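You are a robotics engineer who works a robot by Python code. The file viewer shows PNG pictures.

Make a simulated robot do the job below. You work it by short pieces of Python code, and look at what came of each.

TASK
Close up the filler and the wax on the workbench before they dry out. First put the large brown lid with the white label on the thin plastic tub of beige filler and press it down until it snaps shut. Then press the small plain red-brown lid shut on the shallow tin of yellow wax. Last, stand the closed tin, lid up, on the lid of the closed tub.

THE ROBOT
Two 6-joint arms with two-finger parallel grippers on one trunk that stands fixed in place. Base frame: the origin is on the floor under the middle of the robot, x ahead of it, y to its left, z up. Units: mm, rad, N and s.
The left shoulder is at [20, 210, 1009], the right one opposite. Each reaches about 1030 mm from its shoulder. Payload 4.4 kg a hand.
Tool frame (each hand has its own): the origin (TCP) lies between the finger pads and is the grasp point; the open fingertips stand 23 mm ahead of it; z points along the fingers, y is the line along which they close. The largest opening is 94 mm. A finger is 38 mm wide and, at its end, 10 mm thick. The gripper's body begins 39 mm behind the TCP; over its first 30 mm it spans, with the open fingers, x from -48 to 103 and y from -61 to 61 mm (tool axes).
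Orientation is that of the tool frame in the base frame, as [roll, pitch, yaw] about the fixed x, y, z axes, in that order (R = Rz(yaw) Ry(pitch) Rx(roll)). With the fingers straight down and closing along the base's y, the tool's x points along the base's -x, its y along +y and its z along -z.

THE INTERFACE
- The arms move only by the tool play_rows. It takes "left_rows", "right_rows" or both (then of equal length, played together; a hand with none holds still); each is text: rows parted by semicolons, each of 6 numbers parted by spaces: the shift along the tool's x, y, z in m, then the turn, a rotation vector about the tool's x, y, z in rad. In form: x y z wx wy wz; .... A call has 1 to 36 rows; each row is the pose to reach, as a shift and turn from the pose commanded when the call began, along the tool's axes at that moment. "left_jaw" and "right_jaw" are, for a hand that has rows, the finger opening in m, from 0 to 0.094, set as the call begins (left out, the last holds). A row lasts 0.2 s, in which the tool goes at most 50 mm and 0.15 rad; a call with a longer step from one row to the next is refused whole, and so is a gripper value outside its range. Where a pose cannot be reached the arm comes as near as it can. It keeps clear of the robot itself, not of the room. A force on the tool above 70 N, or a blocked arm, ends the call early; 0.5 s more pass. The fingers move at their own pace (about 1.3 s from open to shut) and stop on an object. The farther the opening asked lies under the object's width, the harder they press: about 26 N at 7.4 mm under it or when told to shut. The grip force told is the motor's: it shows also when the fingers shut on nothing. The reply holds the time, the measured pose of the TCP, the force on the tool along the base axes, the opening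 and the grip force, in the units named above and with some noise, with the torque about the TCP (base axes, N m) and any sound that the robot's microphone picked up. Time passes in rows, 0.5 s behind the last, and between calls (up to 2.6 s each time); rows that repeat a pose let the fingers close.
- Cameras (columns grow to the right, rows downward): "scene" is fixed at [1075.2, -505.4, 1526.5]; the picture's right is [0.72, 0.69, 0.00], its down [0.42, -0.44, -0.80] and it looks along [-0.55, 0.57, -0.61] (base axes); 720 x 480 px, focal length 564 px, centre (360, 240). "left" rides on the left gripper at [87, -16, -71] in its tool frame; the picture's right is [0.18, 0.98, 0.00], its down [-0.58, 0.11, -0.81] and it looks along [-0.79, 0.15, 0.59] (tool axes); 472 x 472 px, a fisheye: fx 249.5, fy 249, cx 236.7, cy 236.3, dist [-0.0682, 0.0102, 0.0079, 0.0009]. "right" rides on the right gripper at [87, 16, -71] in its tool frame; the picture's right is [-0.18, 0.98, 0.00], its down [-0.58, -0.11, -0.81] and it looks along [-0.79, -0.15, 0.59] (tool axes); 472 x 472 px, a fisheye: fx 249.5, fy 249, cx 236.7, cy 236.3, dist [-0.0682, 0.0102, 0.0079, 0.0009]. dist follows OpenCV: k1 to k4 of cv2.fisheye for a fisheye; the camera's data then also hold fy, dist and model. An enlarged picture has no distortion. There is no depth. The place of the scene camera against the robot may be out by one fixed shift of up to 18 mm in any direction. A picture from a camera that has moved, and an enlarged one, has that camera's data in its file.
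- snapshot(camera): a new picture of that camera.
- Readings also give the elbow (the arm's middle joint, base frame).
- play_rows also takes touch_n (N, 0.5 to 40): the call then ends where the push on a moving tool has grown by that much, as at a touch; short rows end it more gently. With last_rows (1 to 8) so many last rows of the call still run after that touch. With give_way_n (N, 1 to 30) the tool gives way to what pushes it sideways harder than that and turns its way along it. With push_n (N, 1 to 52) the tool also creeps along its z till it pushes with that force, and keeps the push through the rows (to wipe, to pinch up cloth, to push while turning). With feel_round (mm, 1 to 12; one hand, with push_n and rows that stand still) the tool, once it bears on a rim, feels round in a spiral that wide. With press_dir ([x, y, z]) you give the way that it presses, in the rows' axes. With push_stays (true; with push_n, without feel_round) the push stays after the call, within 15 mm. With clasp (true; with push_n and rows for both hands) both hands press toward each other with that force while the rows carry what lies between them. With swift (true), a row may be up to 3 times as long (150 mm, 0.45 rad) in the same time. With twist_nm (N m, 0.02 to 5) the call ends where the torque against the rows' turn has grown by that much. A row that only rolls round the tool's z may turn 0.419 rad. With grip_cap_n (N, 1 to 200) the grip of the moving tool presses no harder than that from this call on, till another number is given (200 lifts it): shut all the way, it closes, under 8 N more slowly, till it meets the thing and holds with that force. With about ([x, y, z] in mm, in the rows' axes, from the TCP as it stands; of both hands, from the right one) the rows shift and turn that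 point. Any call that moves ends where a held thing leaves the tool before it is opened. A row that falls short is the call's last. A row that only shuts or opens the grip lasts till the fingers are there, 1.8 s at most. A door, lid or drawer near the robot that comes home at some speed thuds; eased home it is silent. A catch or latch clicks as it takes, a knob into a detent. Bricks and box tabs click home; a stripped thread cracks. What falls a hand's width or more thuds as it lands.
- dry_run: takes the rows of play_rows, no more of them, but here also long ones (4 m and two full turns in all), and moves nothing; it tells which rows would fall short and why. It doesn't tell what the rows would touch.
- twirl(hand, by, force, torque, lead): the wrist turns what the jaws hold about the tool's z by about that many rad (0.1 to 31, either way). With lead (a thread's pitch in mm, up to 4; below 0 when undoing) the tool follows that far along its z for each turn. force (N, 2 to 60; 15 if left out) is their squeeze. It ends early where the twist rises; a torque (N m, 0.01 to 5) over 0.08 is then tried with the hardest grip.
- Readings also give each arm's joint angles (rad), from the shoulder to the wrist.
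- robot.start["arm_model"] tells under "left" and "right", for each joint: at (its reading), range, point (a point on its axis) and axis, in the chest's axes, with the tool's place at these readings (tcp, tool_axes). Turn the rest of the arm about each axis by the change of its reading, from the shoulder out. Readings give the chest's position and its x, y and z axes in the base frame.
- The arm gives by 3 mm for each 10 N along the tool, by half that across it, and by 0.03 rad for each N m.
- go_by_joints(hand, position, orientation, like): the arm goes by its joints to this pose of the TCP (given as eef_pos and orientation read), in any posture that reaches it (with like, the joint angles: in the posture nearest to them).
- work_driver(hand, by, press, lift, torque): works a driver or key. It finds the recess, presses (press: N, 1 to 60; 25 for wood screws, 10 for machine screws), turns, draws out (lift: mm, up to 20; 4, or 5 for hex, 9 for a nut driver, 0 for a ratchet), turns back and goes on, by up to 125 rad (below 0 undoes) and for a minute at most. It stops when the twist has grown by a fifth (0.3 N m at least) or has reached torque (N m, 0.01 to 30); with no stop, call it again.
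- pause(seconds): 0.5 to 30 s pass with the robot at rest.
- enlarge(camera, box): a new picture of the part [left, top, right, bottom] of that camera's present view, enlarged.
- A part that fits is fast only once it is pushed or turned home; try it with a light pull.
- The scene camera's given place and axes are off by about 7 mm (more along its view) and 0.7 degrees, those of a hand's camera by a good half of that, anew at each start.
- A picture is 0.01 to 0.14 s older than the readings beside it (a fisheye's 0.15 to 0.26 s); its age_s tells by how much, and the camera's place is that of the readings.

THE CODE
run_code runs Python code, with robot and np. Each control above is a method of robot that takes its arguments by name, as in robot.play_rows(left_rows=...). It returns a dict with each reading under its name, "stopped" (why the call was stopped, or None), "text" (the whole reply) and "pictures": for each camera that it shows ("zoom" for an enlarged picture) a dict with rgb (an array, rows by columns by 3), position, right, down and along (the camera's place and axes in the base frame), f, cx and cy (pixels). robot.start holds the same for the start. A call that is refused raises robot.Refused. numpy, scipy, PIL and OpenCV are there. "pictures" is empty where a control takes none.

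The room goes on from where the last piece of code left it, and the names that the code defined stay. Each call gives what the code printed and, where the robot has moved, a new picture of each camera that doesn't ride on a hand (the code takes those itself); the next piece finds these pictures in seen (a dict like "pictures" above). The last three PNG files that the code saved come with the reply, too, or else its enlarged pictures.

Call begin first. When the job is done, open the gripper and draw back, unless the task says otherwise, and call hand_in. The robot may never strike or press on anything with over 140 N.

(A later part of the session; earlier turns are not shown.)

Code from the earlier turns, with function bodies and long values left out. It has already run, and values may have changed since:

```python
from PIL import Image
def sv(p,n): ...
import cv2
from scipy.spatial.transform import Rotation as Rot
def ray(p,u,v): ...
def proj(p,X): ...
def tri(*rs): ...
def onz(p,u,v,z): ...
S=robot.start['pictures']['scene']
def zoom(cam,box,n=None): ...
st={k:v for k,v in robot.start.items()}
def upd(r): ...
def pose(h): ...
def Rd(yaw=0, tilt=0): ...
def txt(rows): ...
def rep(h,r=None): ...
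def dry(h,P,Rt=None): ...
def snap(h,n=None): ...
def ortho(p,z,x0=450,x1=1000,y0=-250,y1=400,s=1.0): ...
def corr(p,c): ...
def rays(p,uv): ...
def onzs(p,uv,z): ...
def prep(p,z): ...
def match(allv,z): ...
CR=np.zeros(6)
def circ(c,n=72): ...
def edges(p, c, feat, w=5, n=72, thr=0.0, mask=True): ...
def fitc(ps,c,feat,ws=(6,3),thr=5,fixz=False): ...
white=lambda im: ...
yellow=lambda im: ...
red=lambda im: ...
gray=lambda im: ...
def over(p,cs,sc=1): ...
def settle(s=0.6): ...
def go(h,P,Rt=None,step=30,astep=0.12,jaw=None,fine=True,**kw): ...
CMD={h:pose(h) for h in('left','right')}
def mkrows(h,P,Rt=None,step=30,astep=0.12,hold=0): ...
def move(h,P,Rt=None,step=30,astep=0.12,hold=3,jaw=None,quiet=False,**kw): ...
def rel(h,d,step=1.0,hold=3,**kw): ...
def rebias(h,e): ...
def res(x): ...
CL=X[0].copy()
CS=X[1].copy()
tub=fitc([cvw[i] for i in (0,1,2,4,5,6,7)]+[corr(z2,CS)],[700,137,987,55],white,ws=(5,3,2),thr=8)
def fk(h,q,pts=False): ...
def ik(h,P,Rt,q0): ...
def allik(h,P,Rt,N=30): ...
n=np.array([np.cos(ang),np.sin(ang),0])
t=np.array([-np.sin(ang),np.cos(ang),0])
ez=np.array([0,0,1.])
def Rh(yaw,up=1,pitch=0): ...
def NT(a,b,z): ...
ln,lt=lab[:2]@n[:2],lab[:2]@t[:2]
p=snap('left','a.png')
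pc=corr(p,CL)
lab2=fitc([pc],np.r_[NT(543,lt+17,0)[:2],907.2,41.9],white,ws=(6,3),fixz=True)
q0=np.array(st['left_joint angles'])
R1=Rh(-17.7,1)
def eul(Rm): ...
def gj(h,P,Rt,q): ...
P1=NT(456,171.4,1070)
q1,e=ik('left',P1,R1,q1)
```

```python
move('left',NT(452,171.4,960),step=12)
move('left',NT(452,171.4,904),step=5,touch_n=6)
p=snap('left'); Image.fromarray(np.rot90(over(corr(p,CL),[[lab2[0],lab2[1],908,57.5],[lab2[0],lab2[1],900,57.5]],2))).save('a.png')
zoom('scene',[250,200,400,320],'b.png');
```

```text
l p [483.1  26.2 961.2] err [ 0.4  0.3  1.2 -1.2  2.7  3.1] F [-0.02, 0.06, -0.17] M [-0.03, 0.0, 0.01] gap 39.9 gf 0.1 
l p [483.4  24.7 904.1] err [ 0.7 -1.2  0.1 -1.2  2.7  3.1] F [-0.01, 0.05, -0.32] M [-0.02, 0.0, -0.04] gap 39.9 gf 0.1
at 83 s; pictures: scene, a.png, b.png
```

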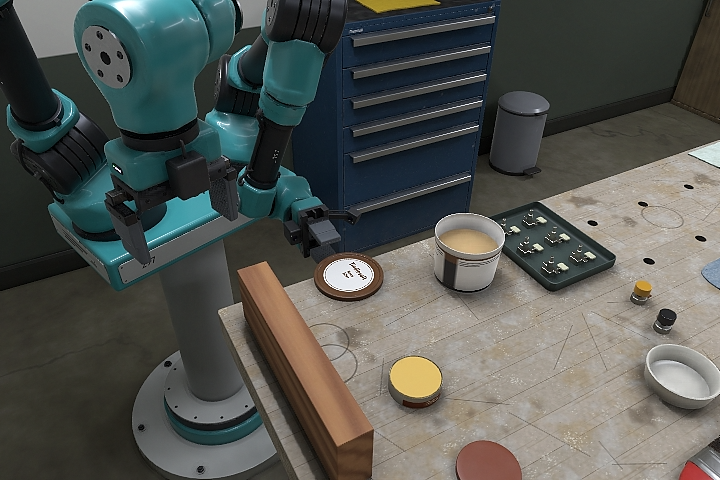

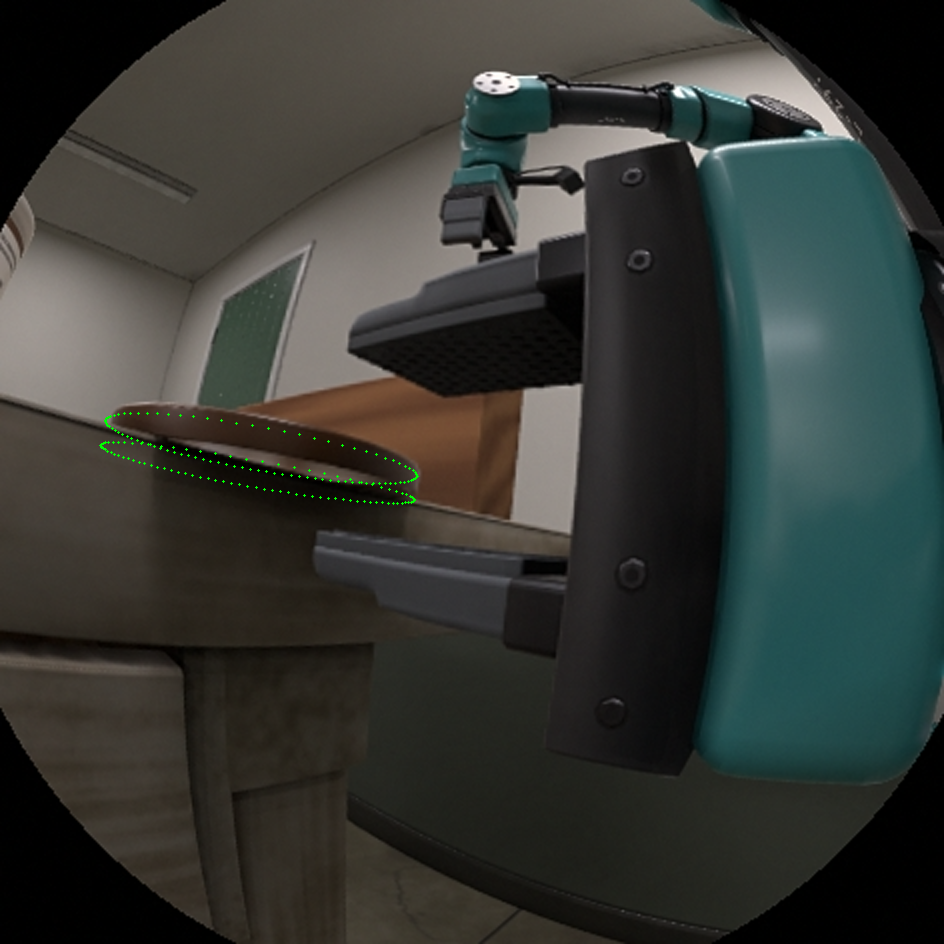

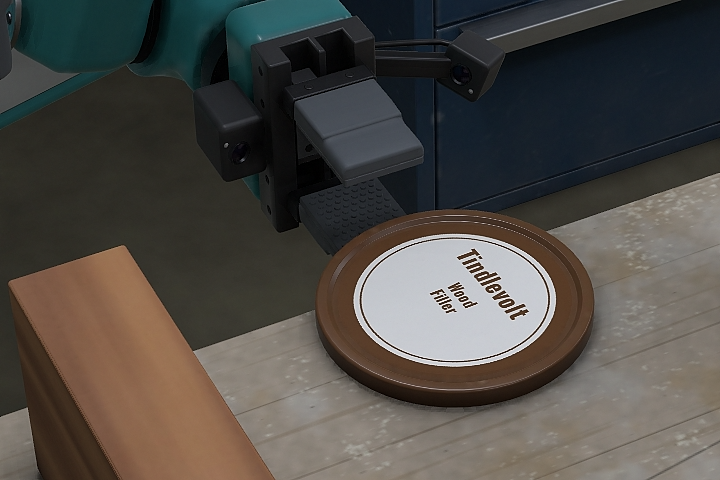

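```python
def zfix(z,p,C):
    # enlarged picture, corrected; pixel centres as indices
    q=corr(z,C); k=z['f']/p['f']
    if p.get('model')!='fisheye': q['cx']=z['cx']+(k-1)/2; q['cy']=z['cy']+(k-1)/2
    return q
def dots(im,p,P,col=(255,0,0),sc=1):
    for u in proj(p,P): cv2.circle(im,(int(round((u[0]+.5)*sc-.5)),int(round((u[1]+.5)*sc-.5))),2,col,-1)
    return im
def tips(h):
    P,Rm=pose(h); g=st[h+'_finger_gap']/2
    return np.array([P+Rm@np.array([x,y,23]) for x in(-19,19) for y in(-g,g)])
z=zoom('left',[160,40,350,240]); zc=corr(z,CL)
im=over(zc,[[lab2[0],lab2[1],908,57.5],[lab2[0],lab2[1],900,57.5]],2); dots(im,zc,tips('left'),sc=2)
Image.fromarray(np.rot90(im)).save('a.png')
z=zoom('scene',[280,210,390,310]); zc=zfix(z,S,CS)
im=over(zc,[lab2],2); dots(im,zc,tips('left'),sc=2); Image.fromarray(im).save('b.png')
```

```text
at 83 s; pictures: a.png, b.png
```

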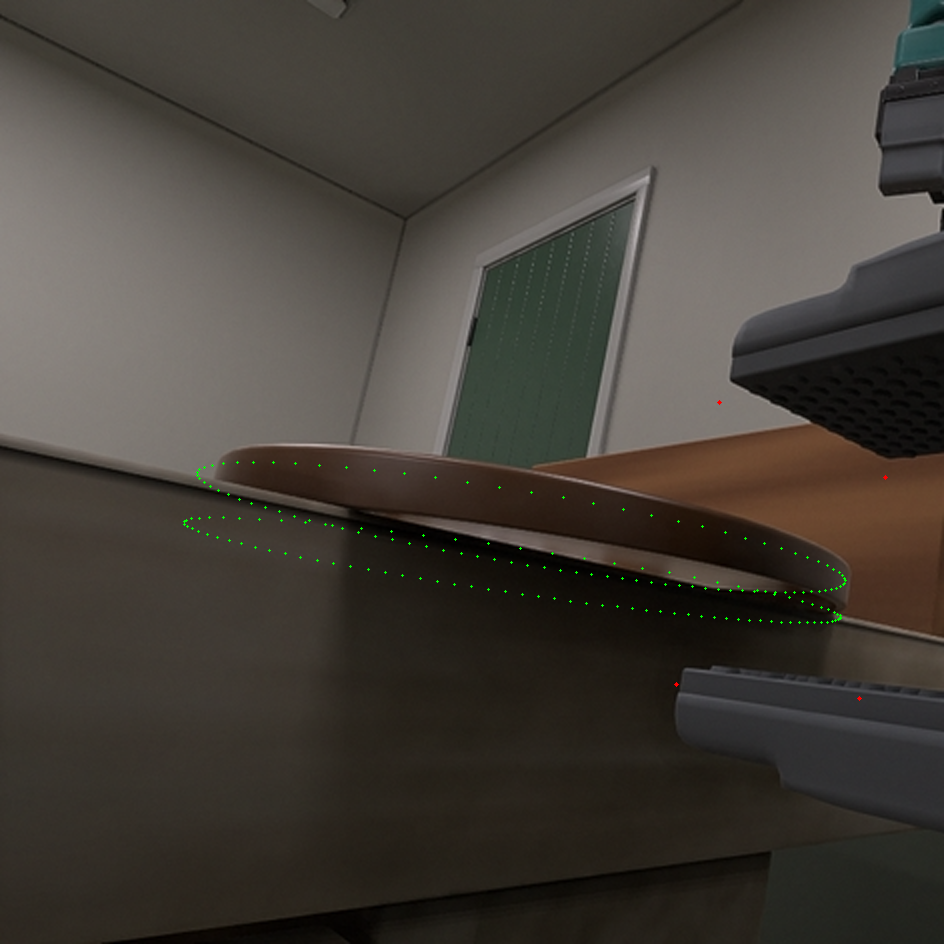

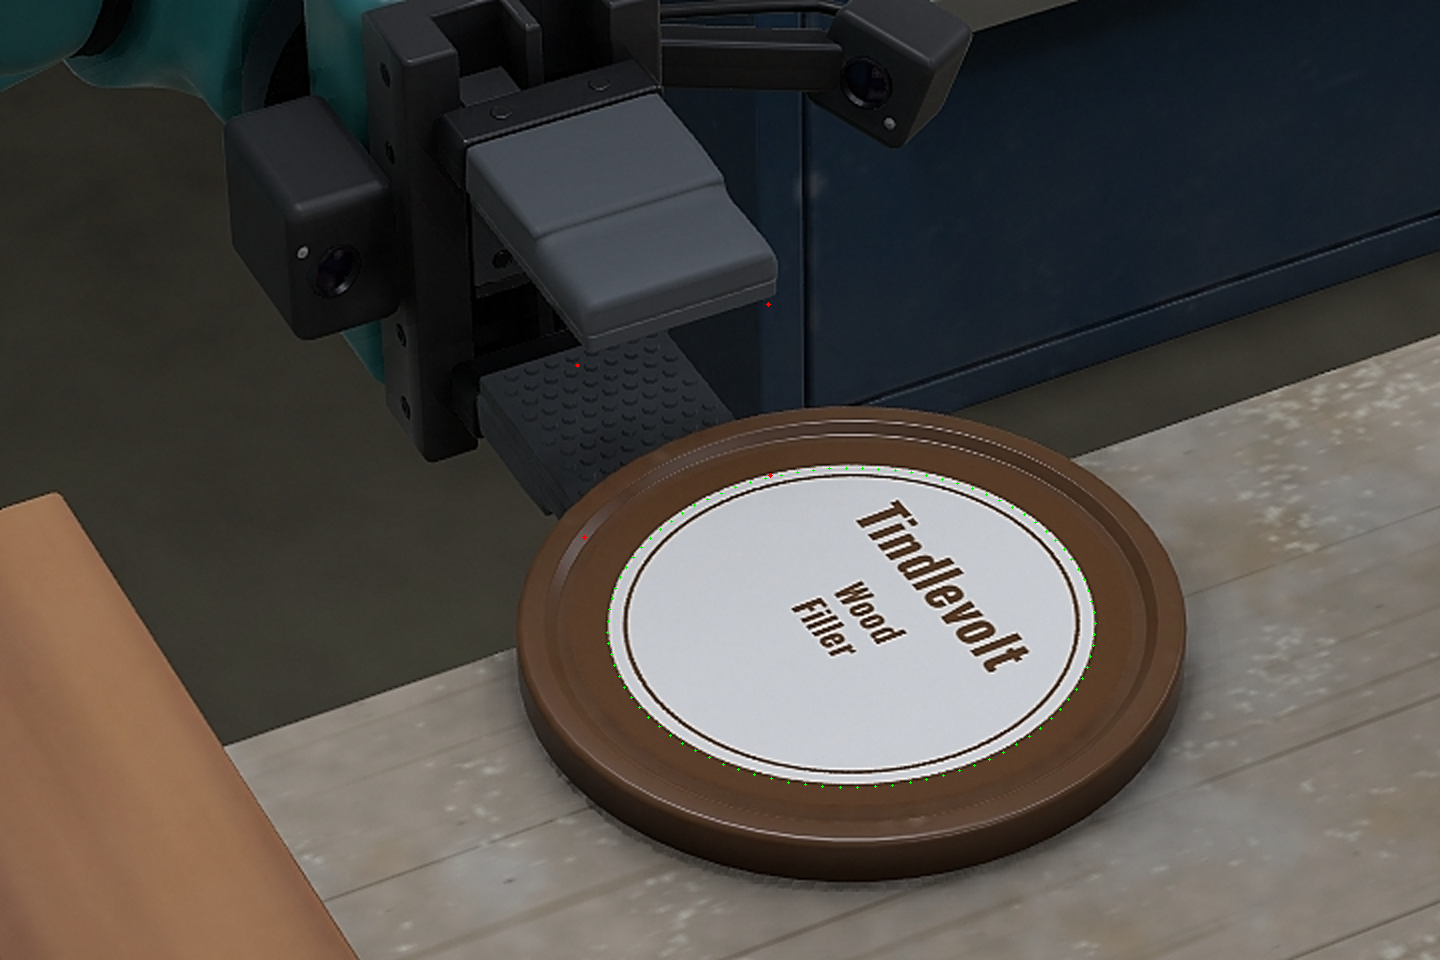

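```python
move('left',NT(472.5,171.4,905),step=2,touch_n=4)
rel('left',[0,0,0],jaw=0,hold=9,grip_cap_n=20)
def lview(n_,box=[130,20,380,270]):
    z=zoom('left',box); Image.fromarray(np.rot90(z['rgb'])).resize((944,944),Image.LANCZOS).save(n_); return z
lview('a.png'); zoom('scene',[280,210,390,310],'b.png');
```

```text
l p [500.9  20.8 904.5] err [-1.3  1.2 -0.5 -1.2  2.7  3.1] F [0.26, 0.25, 0.01] M [0.03, 0.0, 0.01] gap 39.9 gf 0.0 
l p [500.8  20.8 904.5] err [-1.4  1.2 -0.5 -1.2  2.7  3.1] F [-0.09, 0.03, -0.04] M [0.01, -0.01, 0.01] gap 8.8 gf 17.8
at 89 s; pictures: scene, a.png, b.png
```

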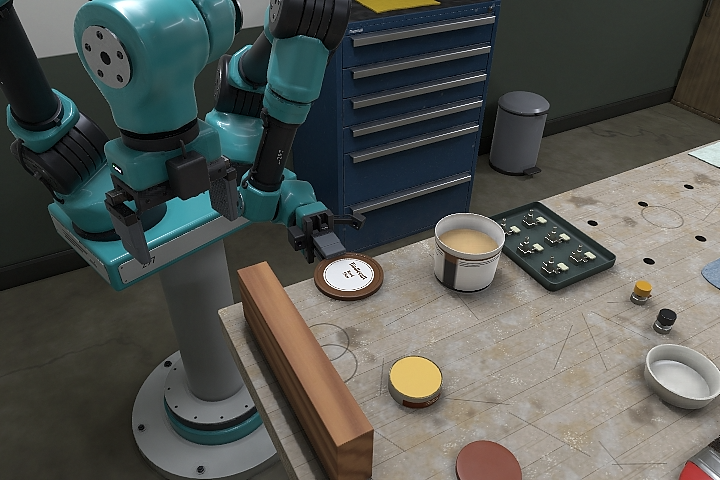

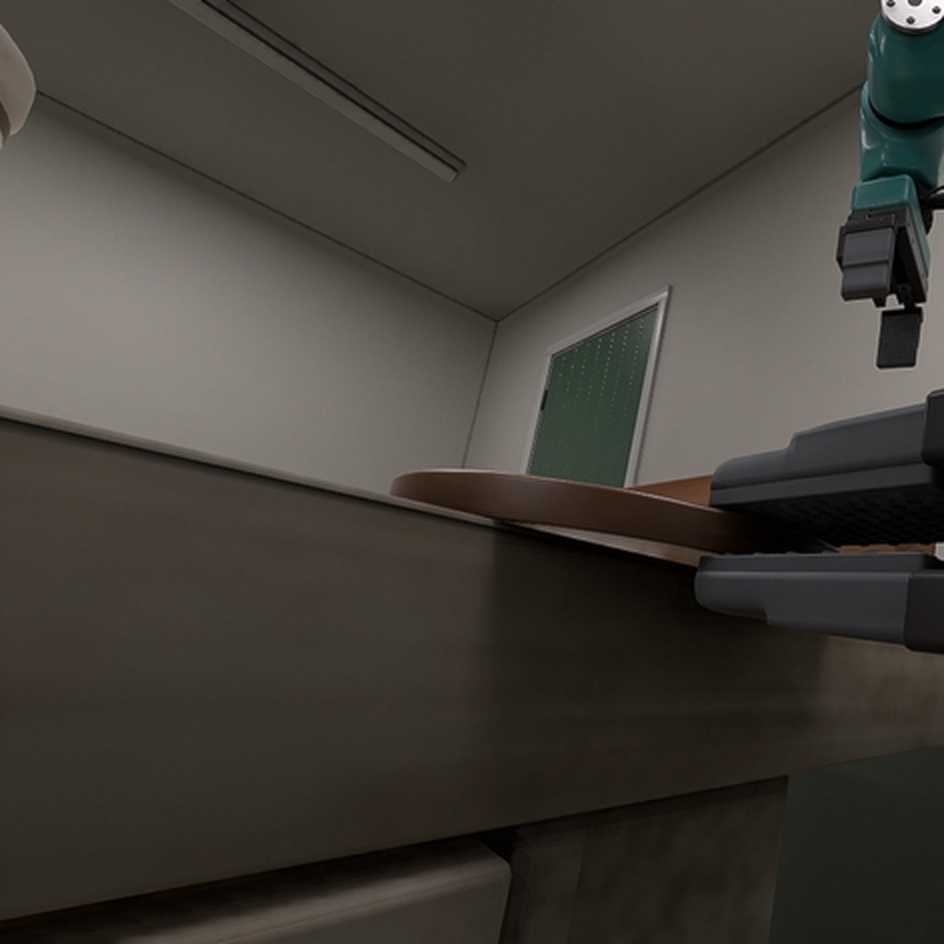

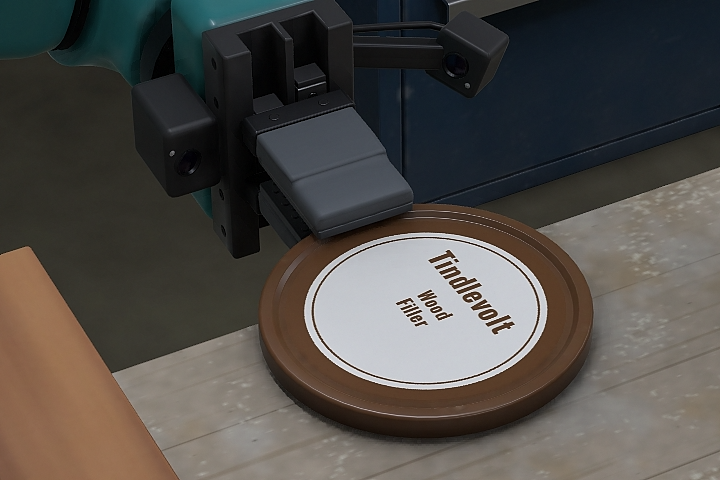

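```python
rel('left',[0,0,20],step=2)
lview('a.png'); zoom('scene',[280,200,390,300],'b.png');
```

```text
l p [501.9  19.9 925. ] err [-0.3  0.3  0.  -1.2  2.7  3.1] F [-0.23, -0.01, -0.32] M [0.01, -0.02, -0.01] gap 8.8 gf 18.1
at 92 s; pictures: scene, a.png, b.png
```

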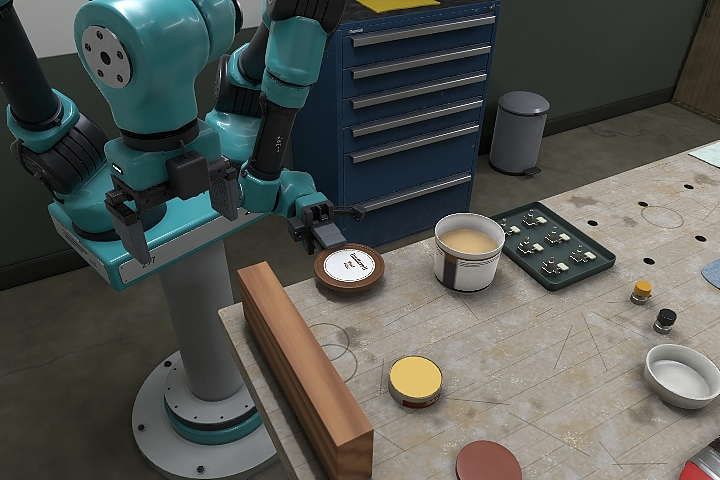

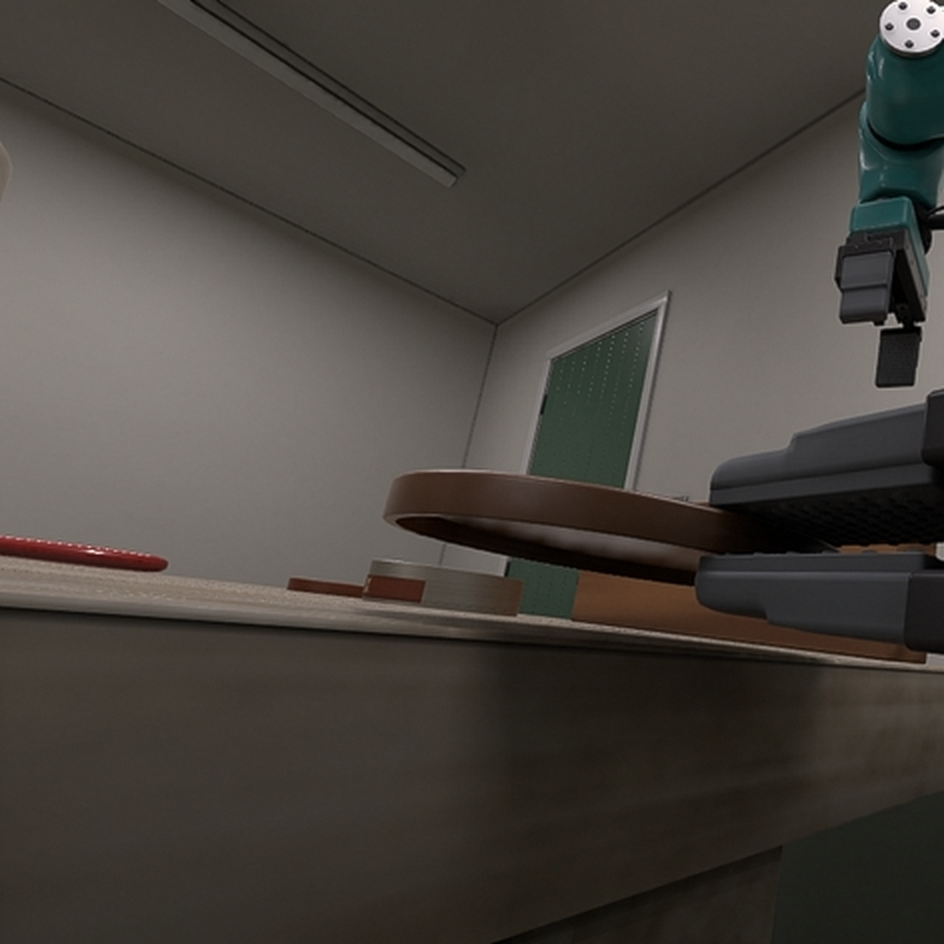

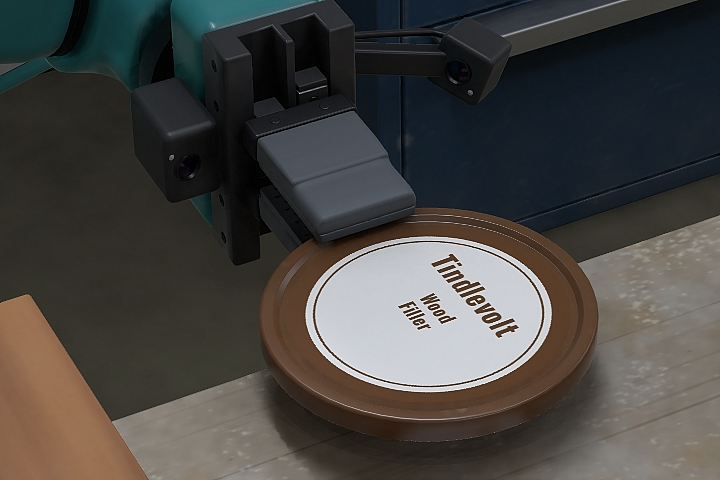

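```python
LT=np.array([-0.7,0,71.8])   # lid centre in tool frame
tn,tt=tub[:2]@n[:2],tub[:2]@t[:2]
move('left',NT(475,171.4,1035),step=10,hold=1)
move('left',NT(tn-71.8,tt+0.7,1030),step=10)
pL=snap('left'); zL=lview('a.png',[70,10,330,270]); zS=zoom('scene',[400,160,540,300],'b.png');
```

```text
l p [ 504.    18.6 1035.4] err [-0.6 -0.3  0.4 -1.2  2.7  3.1] F [-0.1, 0.8, 0.6] M [0.0, 0.0, -0.01] gap 8.8 gf 17.7 
l p [ 632.4  161.7 1030.7] err [-0.2  1.4  0.7  1.7 -1.4  2.1] F [0.13, 0.17, 0.01] M [0.01, 0.03, 0.0] gap 8.8 gf 18.6
at 100 s; pictures: scene, a.png, b.png
```

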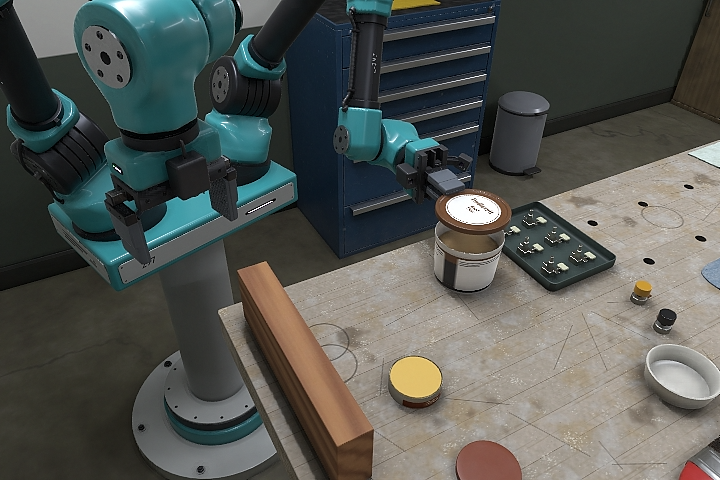

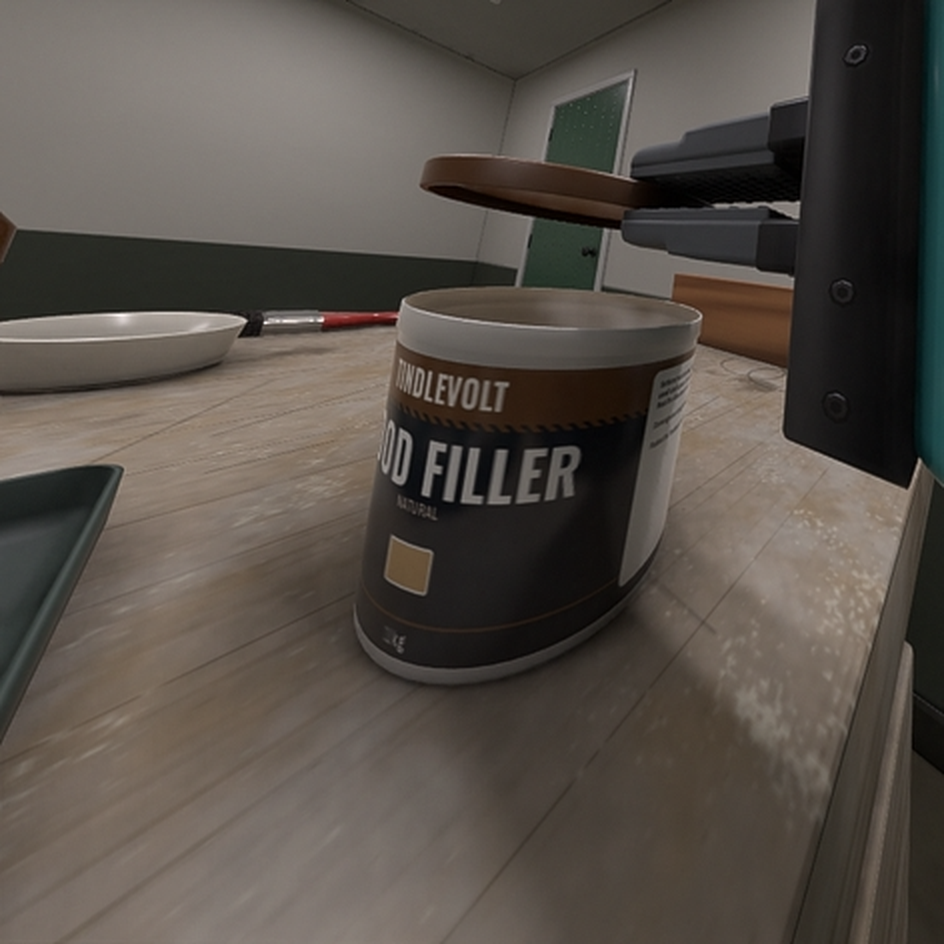

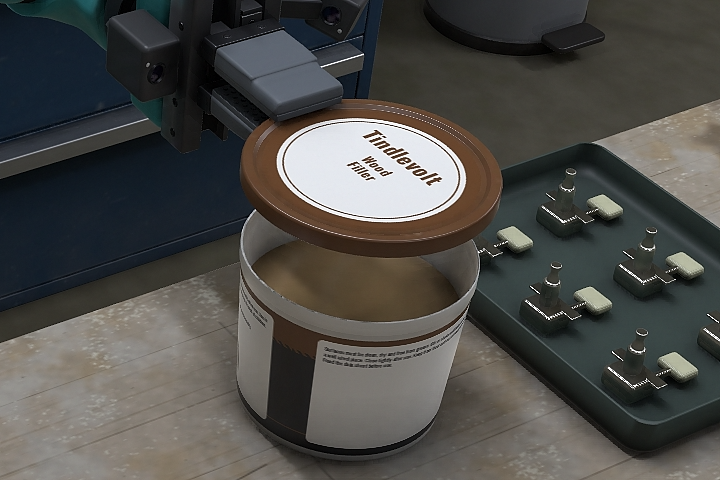

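```python
Rob=Rd(47.9,30)
dry('right',NT(562,195,1120),Rob)
move('right',NT(562,195,1130),Rob,step=20,hold=1)
move('right',NT(562,195,1035),Rob,step=10,touch_n=8)
pR=snap('right','a.png')
```

```text
every row is in reach
r p [ 594.    16.4 1129.9] err [-0.7  1.5 -0.1 -2.5 -1.9 -4.2] F [0.5, 0.0, -0.8] M [0.0, 0.02, -0.01] gap 94.0 gf 0.1 
r p [ 594.8   15.  1036.5] err [ 0.1  0.1  1.5 -1.4 -0.6 -3.2] F [-0.33, -0.14, -0.13] M [0.02, -0.03, 0.0] gap 94.0 gf 0.1
at 108 s; pictures: scene, a.png
```

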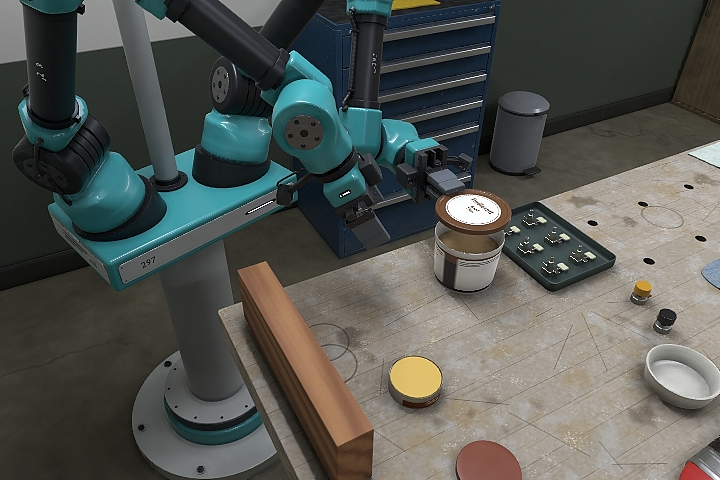

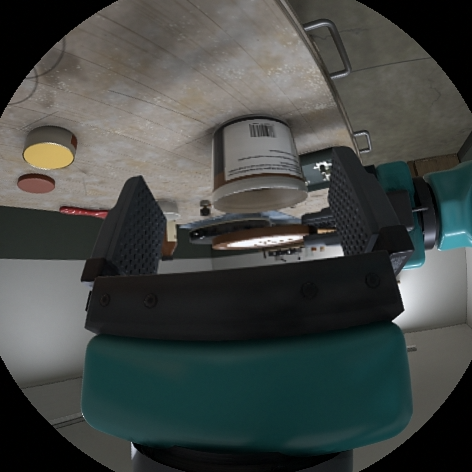

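```python
def look(cam,C,target,half=(80,45),W=900):
    # upright virtual pinhole view centred on target; half = mm at target
    p0=snap(cam) if cam!='scene' else S
    target=np.array(target,float); pc=corr(p0,C); o=pc['position']; a=target-o; dist=np.linalg.norm(a); a/=dist
    r=np.cross(a,ez); r/=np.linalg.norm(r); d=np.cross(a,r)
    cs=np.array([target+r*i*half[0]+d*j*half[1] for i in(-1,0,1) for j in(-1,0,1)])
    if cam=='scene': uv=proj(pc,cs)
    else: uv=proj(pc,cs)
    H0,W0=p0['rgb'].shape[:2]
    box=[max(0,uv[:,0].min()-3),max(0,uv[:,1].min()-3),min(W0,uv[:,0].max()+3),min(H0,uv[:,1].max()+3)]
    z=zfix(zoom(cam,box),p0,C)
    s=W/(2*half[0]); H=int(2*half[1]*s)
    U,V=np.meshgrid((np.arange(W)-W/2)/s,(np.arange(H)-H/2)/s)
    P=target+U[...,None]*r+V[...,None]*d
    m=proj(z,P.reshape(-1,3)).reshape(H,W,2).astype(np.float32)
    im=cv2.remap(z['rgb'],m[...,0],m[...,1],cv2.INTER_CUBIC)
    return dict(rgb=im,position=o,right=r,down=d,along=a,f=s*dist,cx=W/2,cy=H/2)
def gam(im,g=0.7): return (255*(im/255.)**g).astype(np.uint8)
def three(T,half=(80,35),name='a.png',cs=()):
    v=[look('left',CL,T,half),look('right',CR,T,half),look('scene',CS,T,(half[0],half[1]*1.6))]
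    Image.fromarray(np.vstack([gam(over(x,cs)) for x in v])).save(name); return v
move('left',NT(tn-71.8,tt+0.7,1010),step=3,touch_n=3)
TT=np.r_[tub[:2],997]
v=three(TT,cs=[tub])
```

```text
l p [ 632.3  160.1 1011.6] err [-0.3 -0.2  1.6  1.7 -1.4  2.1] F [-0.08, -0.27, -0.33] M [0.0, -0.01, -0.01] gap 8.8 gf 18.5
at 110 s; pictures: scene, a.png
```

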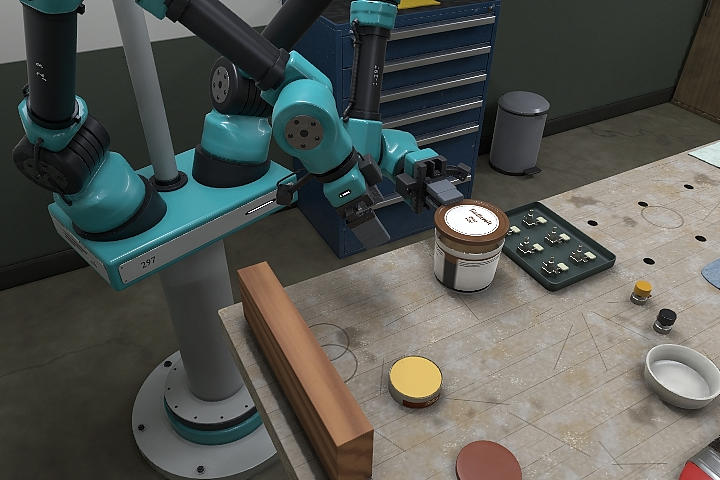

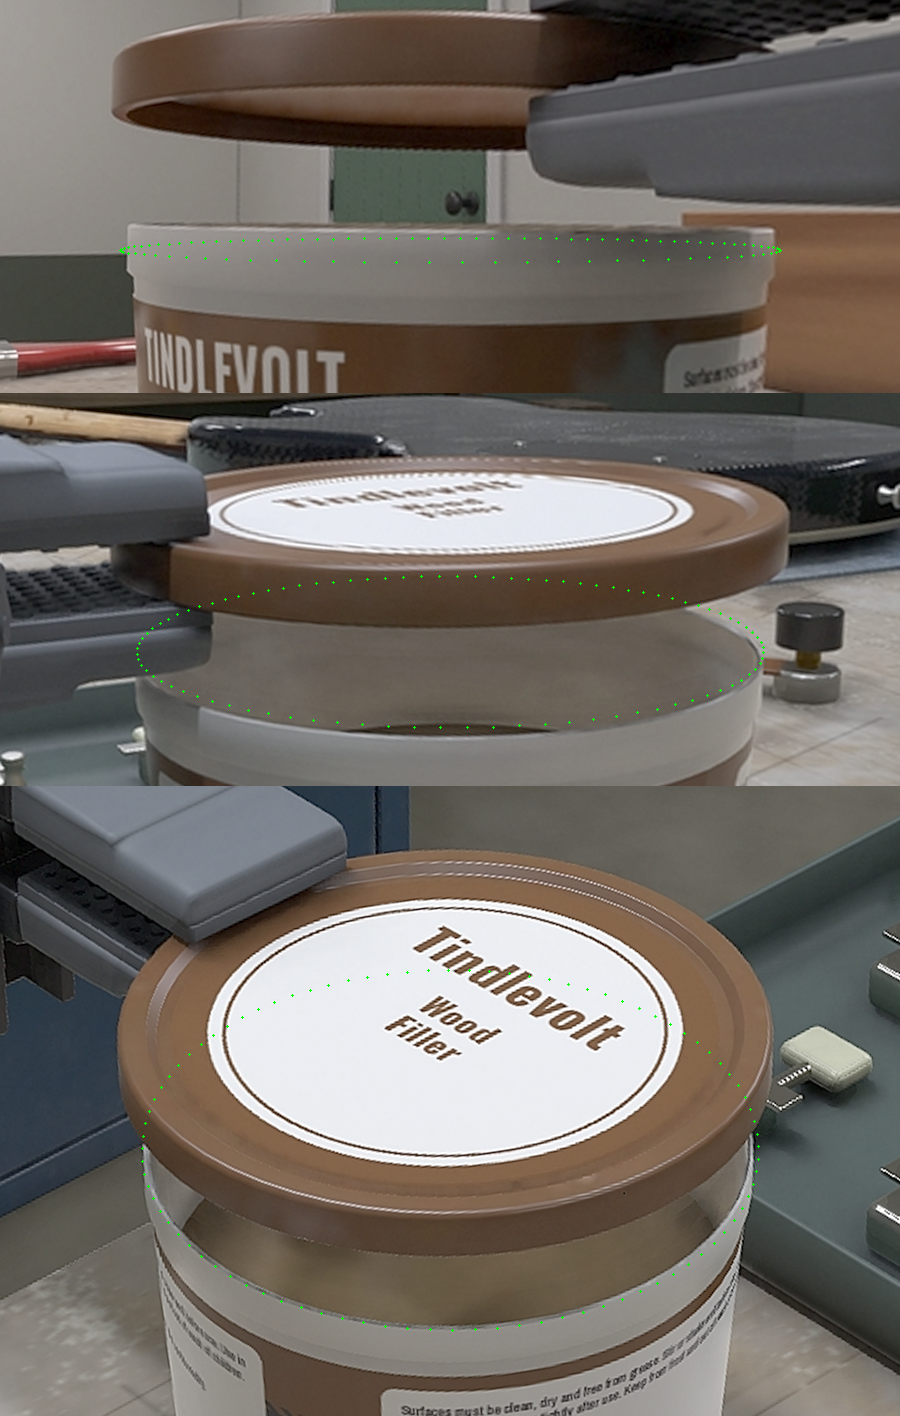

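```python
R9=Rh(-17.7,1,9); LB=np.array([-0.7,-4.4,71.8])
def lidat(dn,dt,z,Rm=R9): return NT(tn+dn,tt+dt,z)-Rm@LB
move('left',lidat(2.8,0.4,1002),R9,step=2,astep=0.02,touch_n=3)
v=three(np.r_[tub[:2],993])
```

```text
l p [ 636.3  159.4 1018.6] err [-0.6  0.1  1.   0.4 -2.1  0.1] F [0.19, 0.0, -0.38] M [-0.01, 0.01, 0.01] gap 8.8 gf 18.9
at 112 s; pictures: scene, a.png
```

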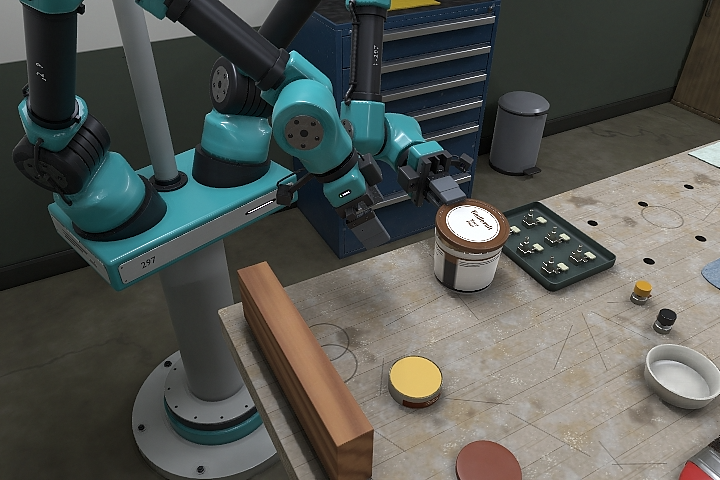

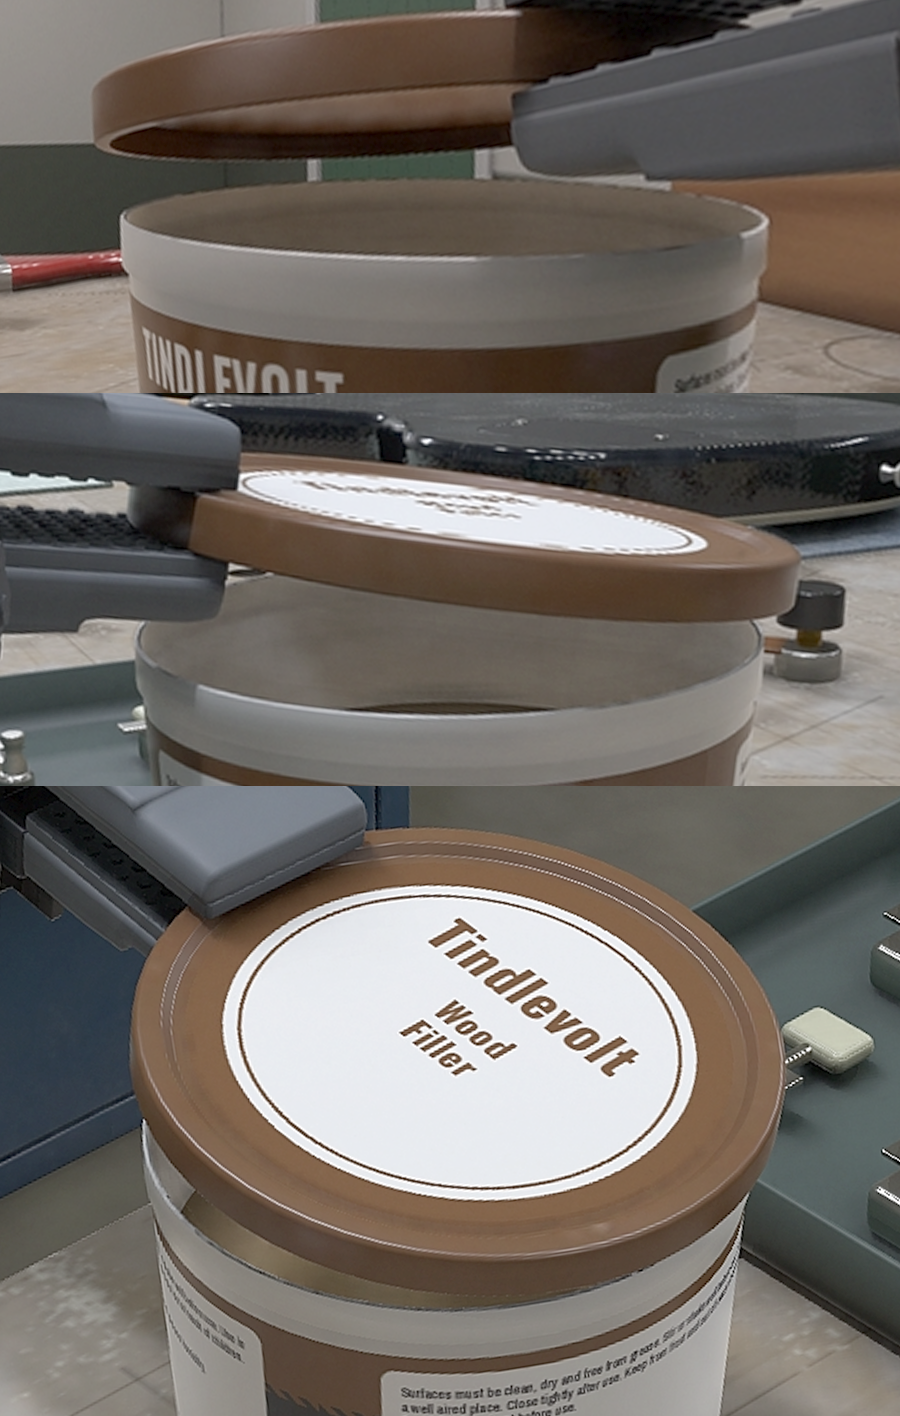

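```python
move('left',lidat(2.8,0.4,993),R9,step=0.6,touch_n=2)
v=three(np.r_[tub[:2],993])
```

```text
l p [ 637.6  159.2 1009.5] err [ 0.7 -0.1  0.9  0.4 -2.1  0.1] F [0.11, 0.35, 0.12] M [-0.02, -0.03, 0.01] gap 8.8 gf 18.5
at 116 s; pictures: scene, a.png
```

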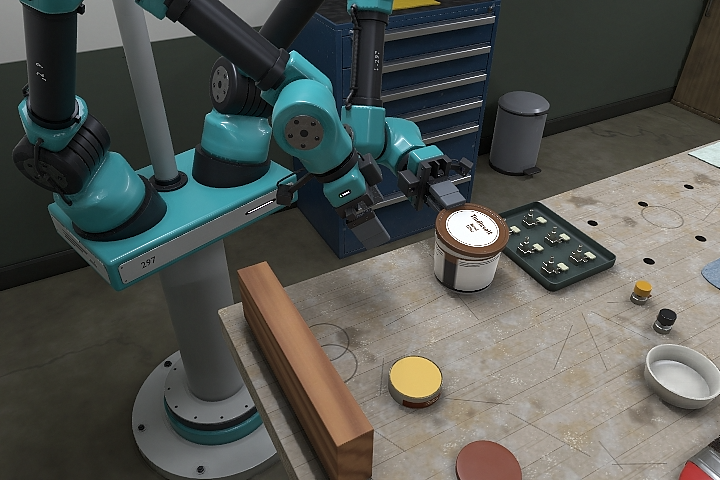

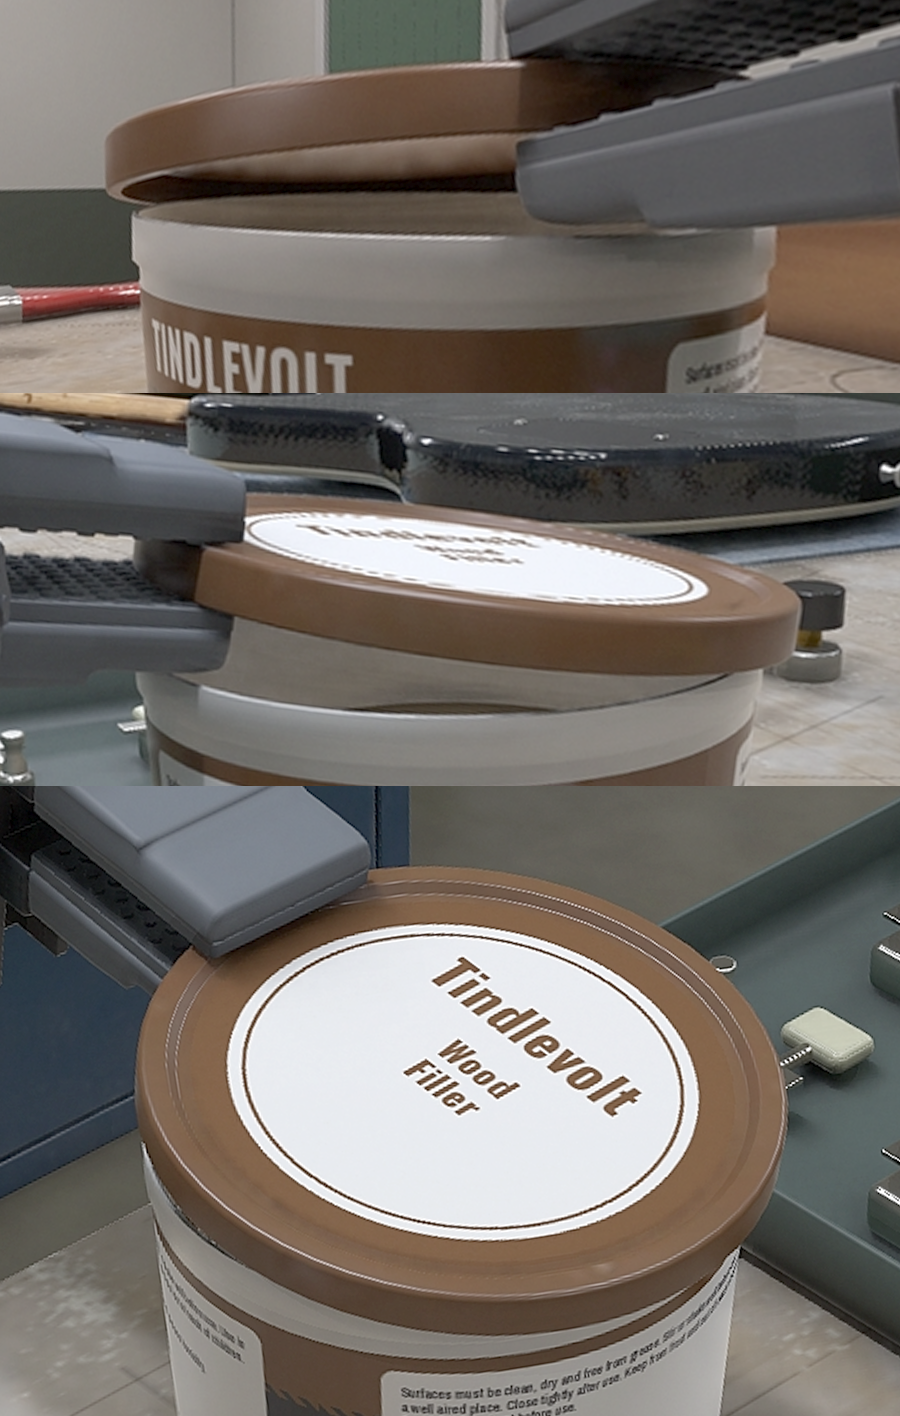

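```python
rel('left',-n*2.5,step=0.5,touch_n=2)
rel('left',[0,0,1.8],step=2,hold=6,jaw=14)
v=three(np.r_[tub[:2],993])
```

```text
l p [ 634.7  160.3 1008.2] err [ 0.2  0.2 -0.4  0.4 -2.1  0.1] F [-0.3, 0.09, -0.17] M [0.01, 0.01, 0.01] gap 8.8 gf 18.9 
l p [ 634.4  160.1 1010.8] err [-0.1 -0.   0.4  0.4 -2.1  0.1] F [-0.02, 0.14, -0.1] M [0.03, 0.01, 0.0] gap 13.7 gf 0.1
at 119 s; pictures: scene, a.png
```

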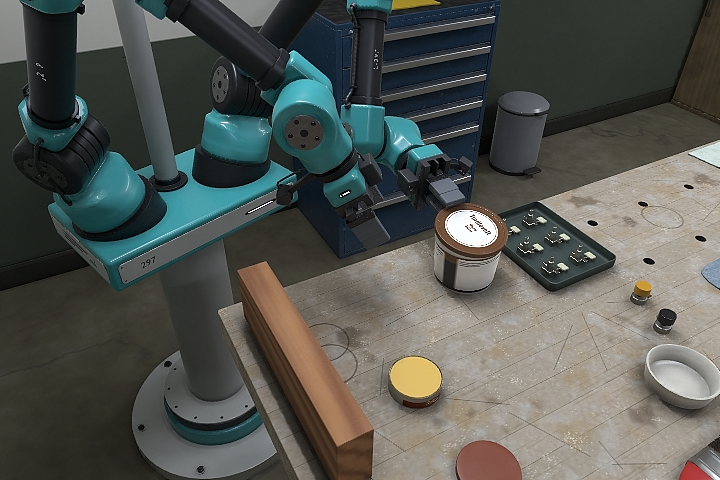

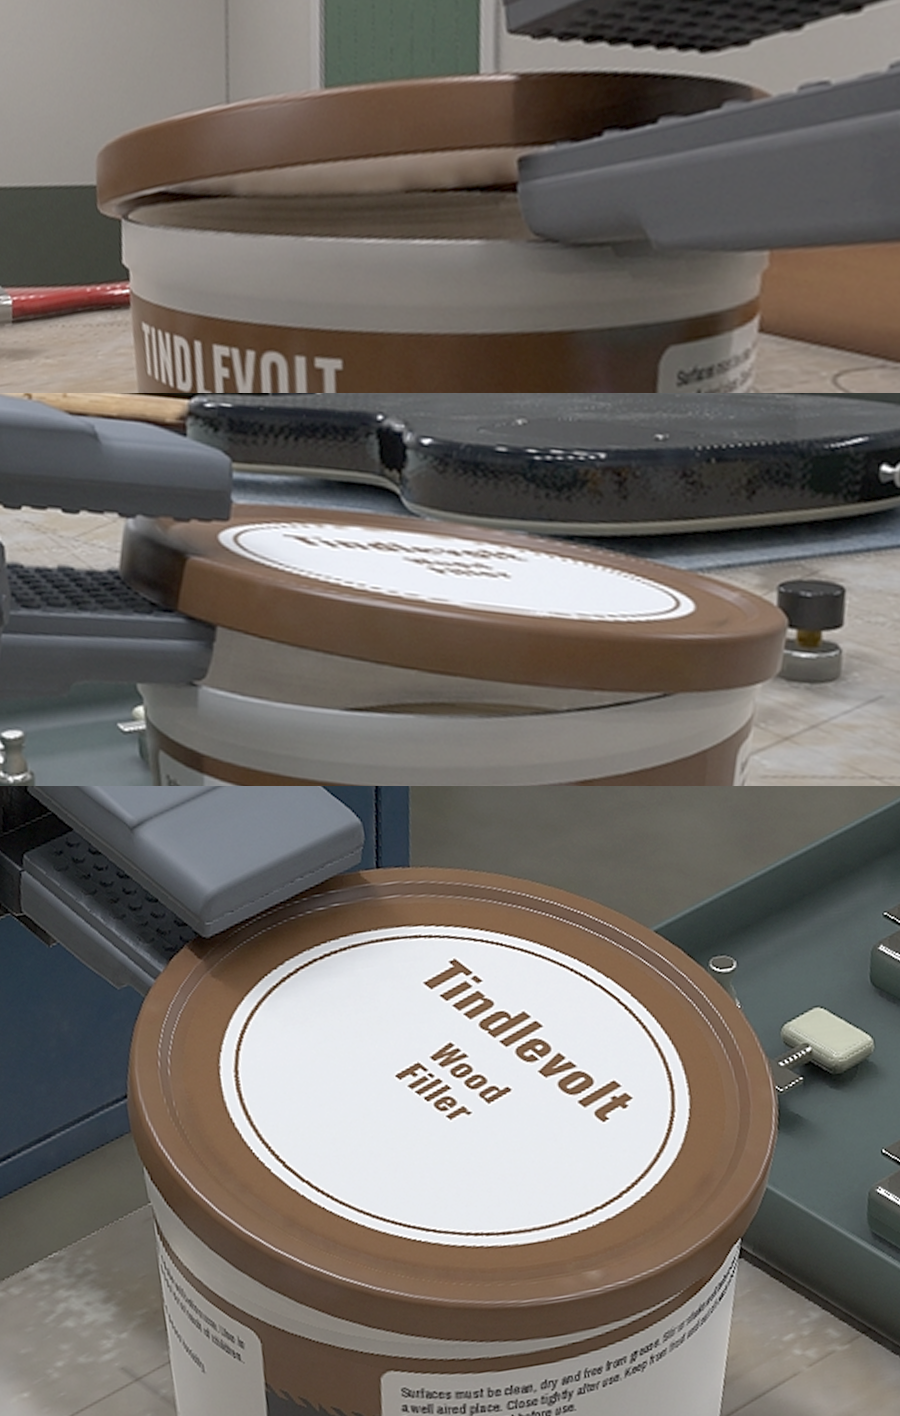

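```python
rel('left',[0,0,1.0],step=1,hold=1)
rel('left',-n*16,step=0.6,touch_n=2.5)
v=three(np.r_[tub[:2],990])
```

```text
l p [ 636.   160.2 1010.9] err [ 1.5  0.1 -0.5  0.4 -2.1  0.1] F [0.0, -0.4, 0.1] M [0.01, -0.02, 0.0] gap 13.7 gf 0.1 
l p [ 618.6  165.3 1011. ] err [-0.7  0.3 -0.4  0.4 -2.1  0.1] F [0.35, 0.32, -0.31] M [0.02, 0.0, -0.01] gap 13.7 gf 0.0
at 126 s; pictures: scene, a.png
```

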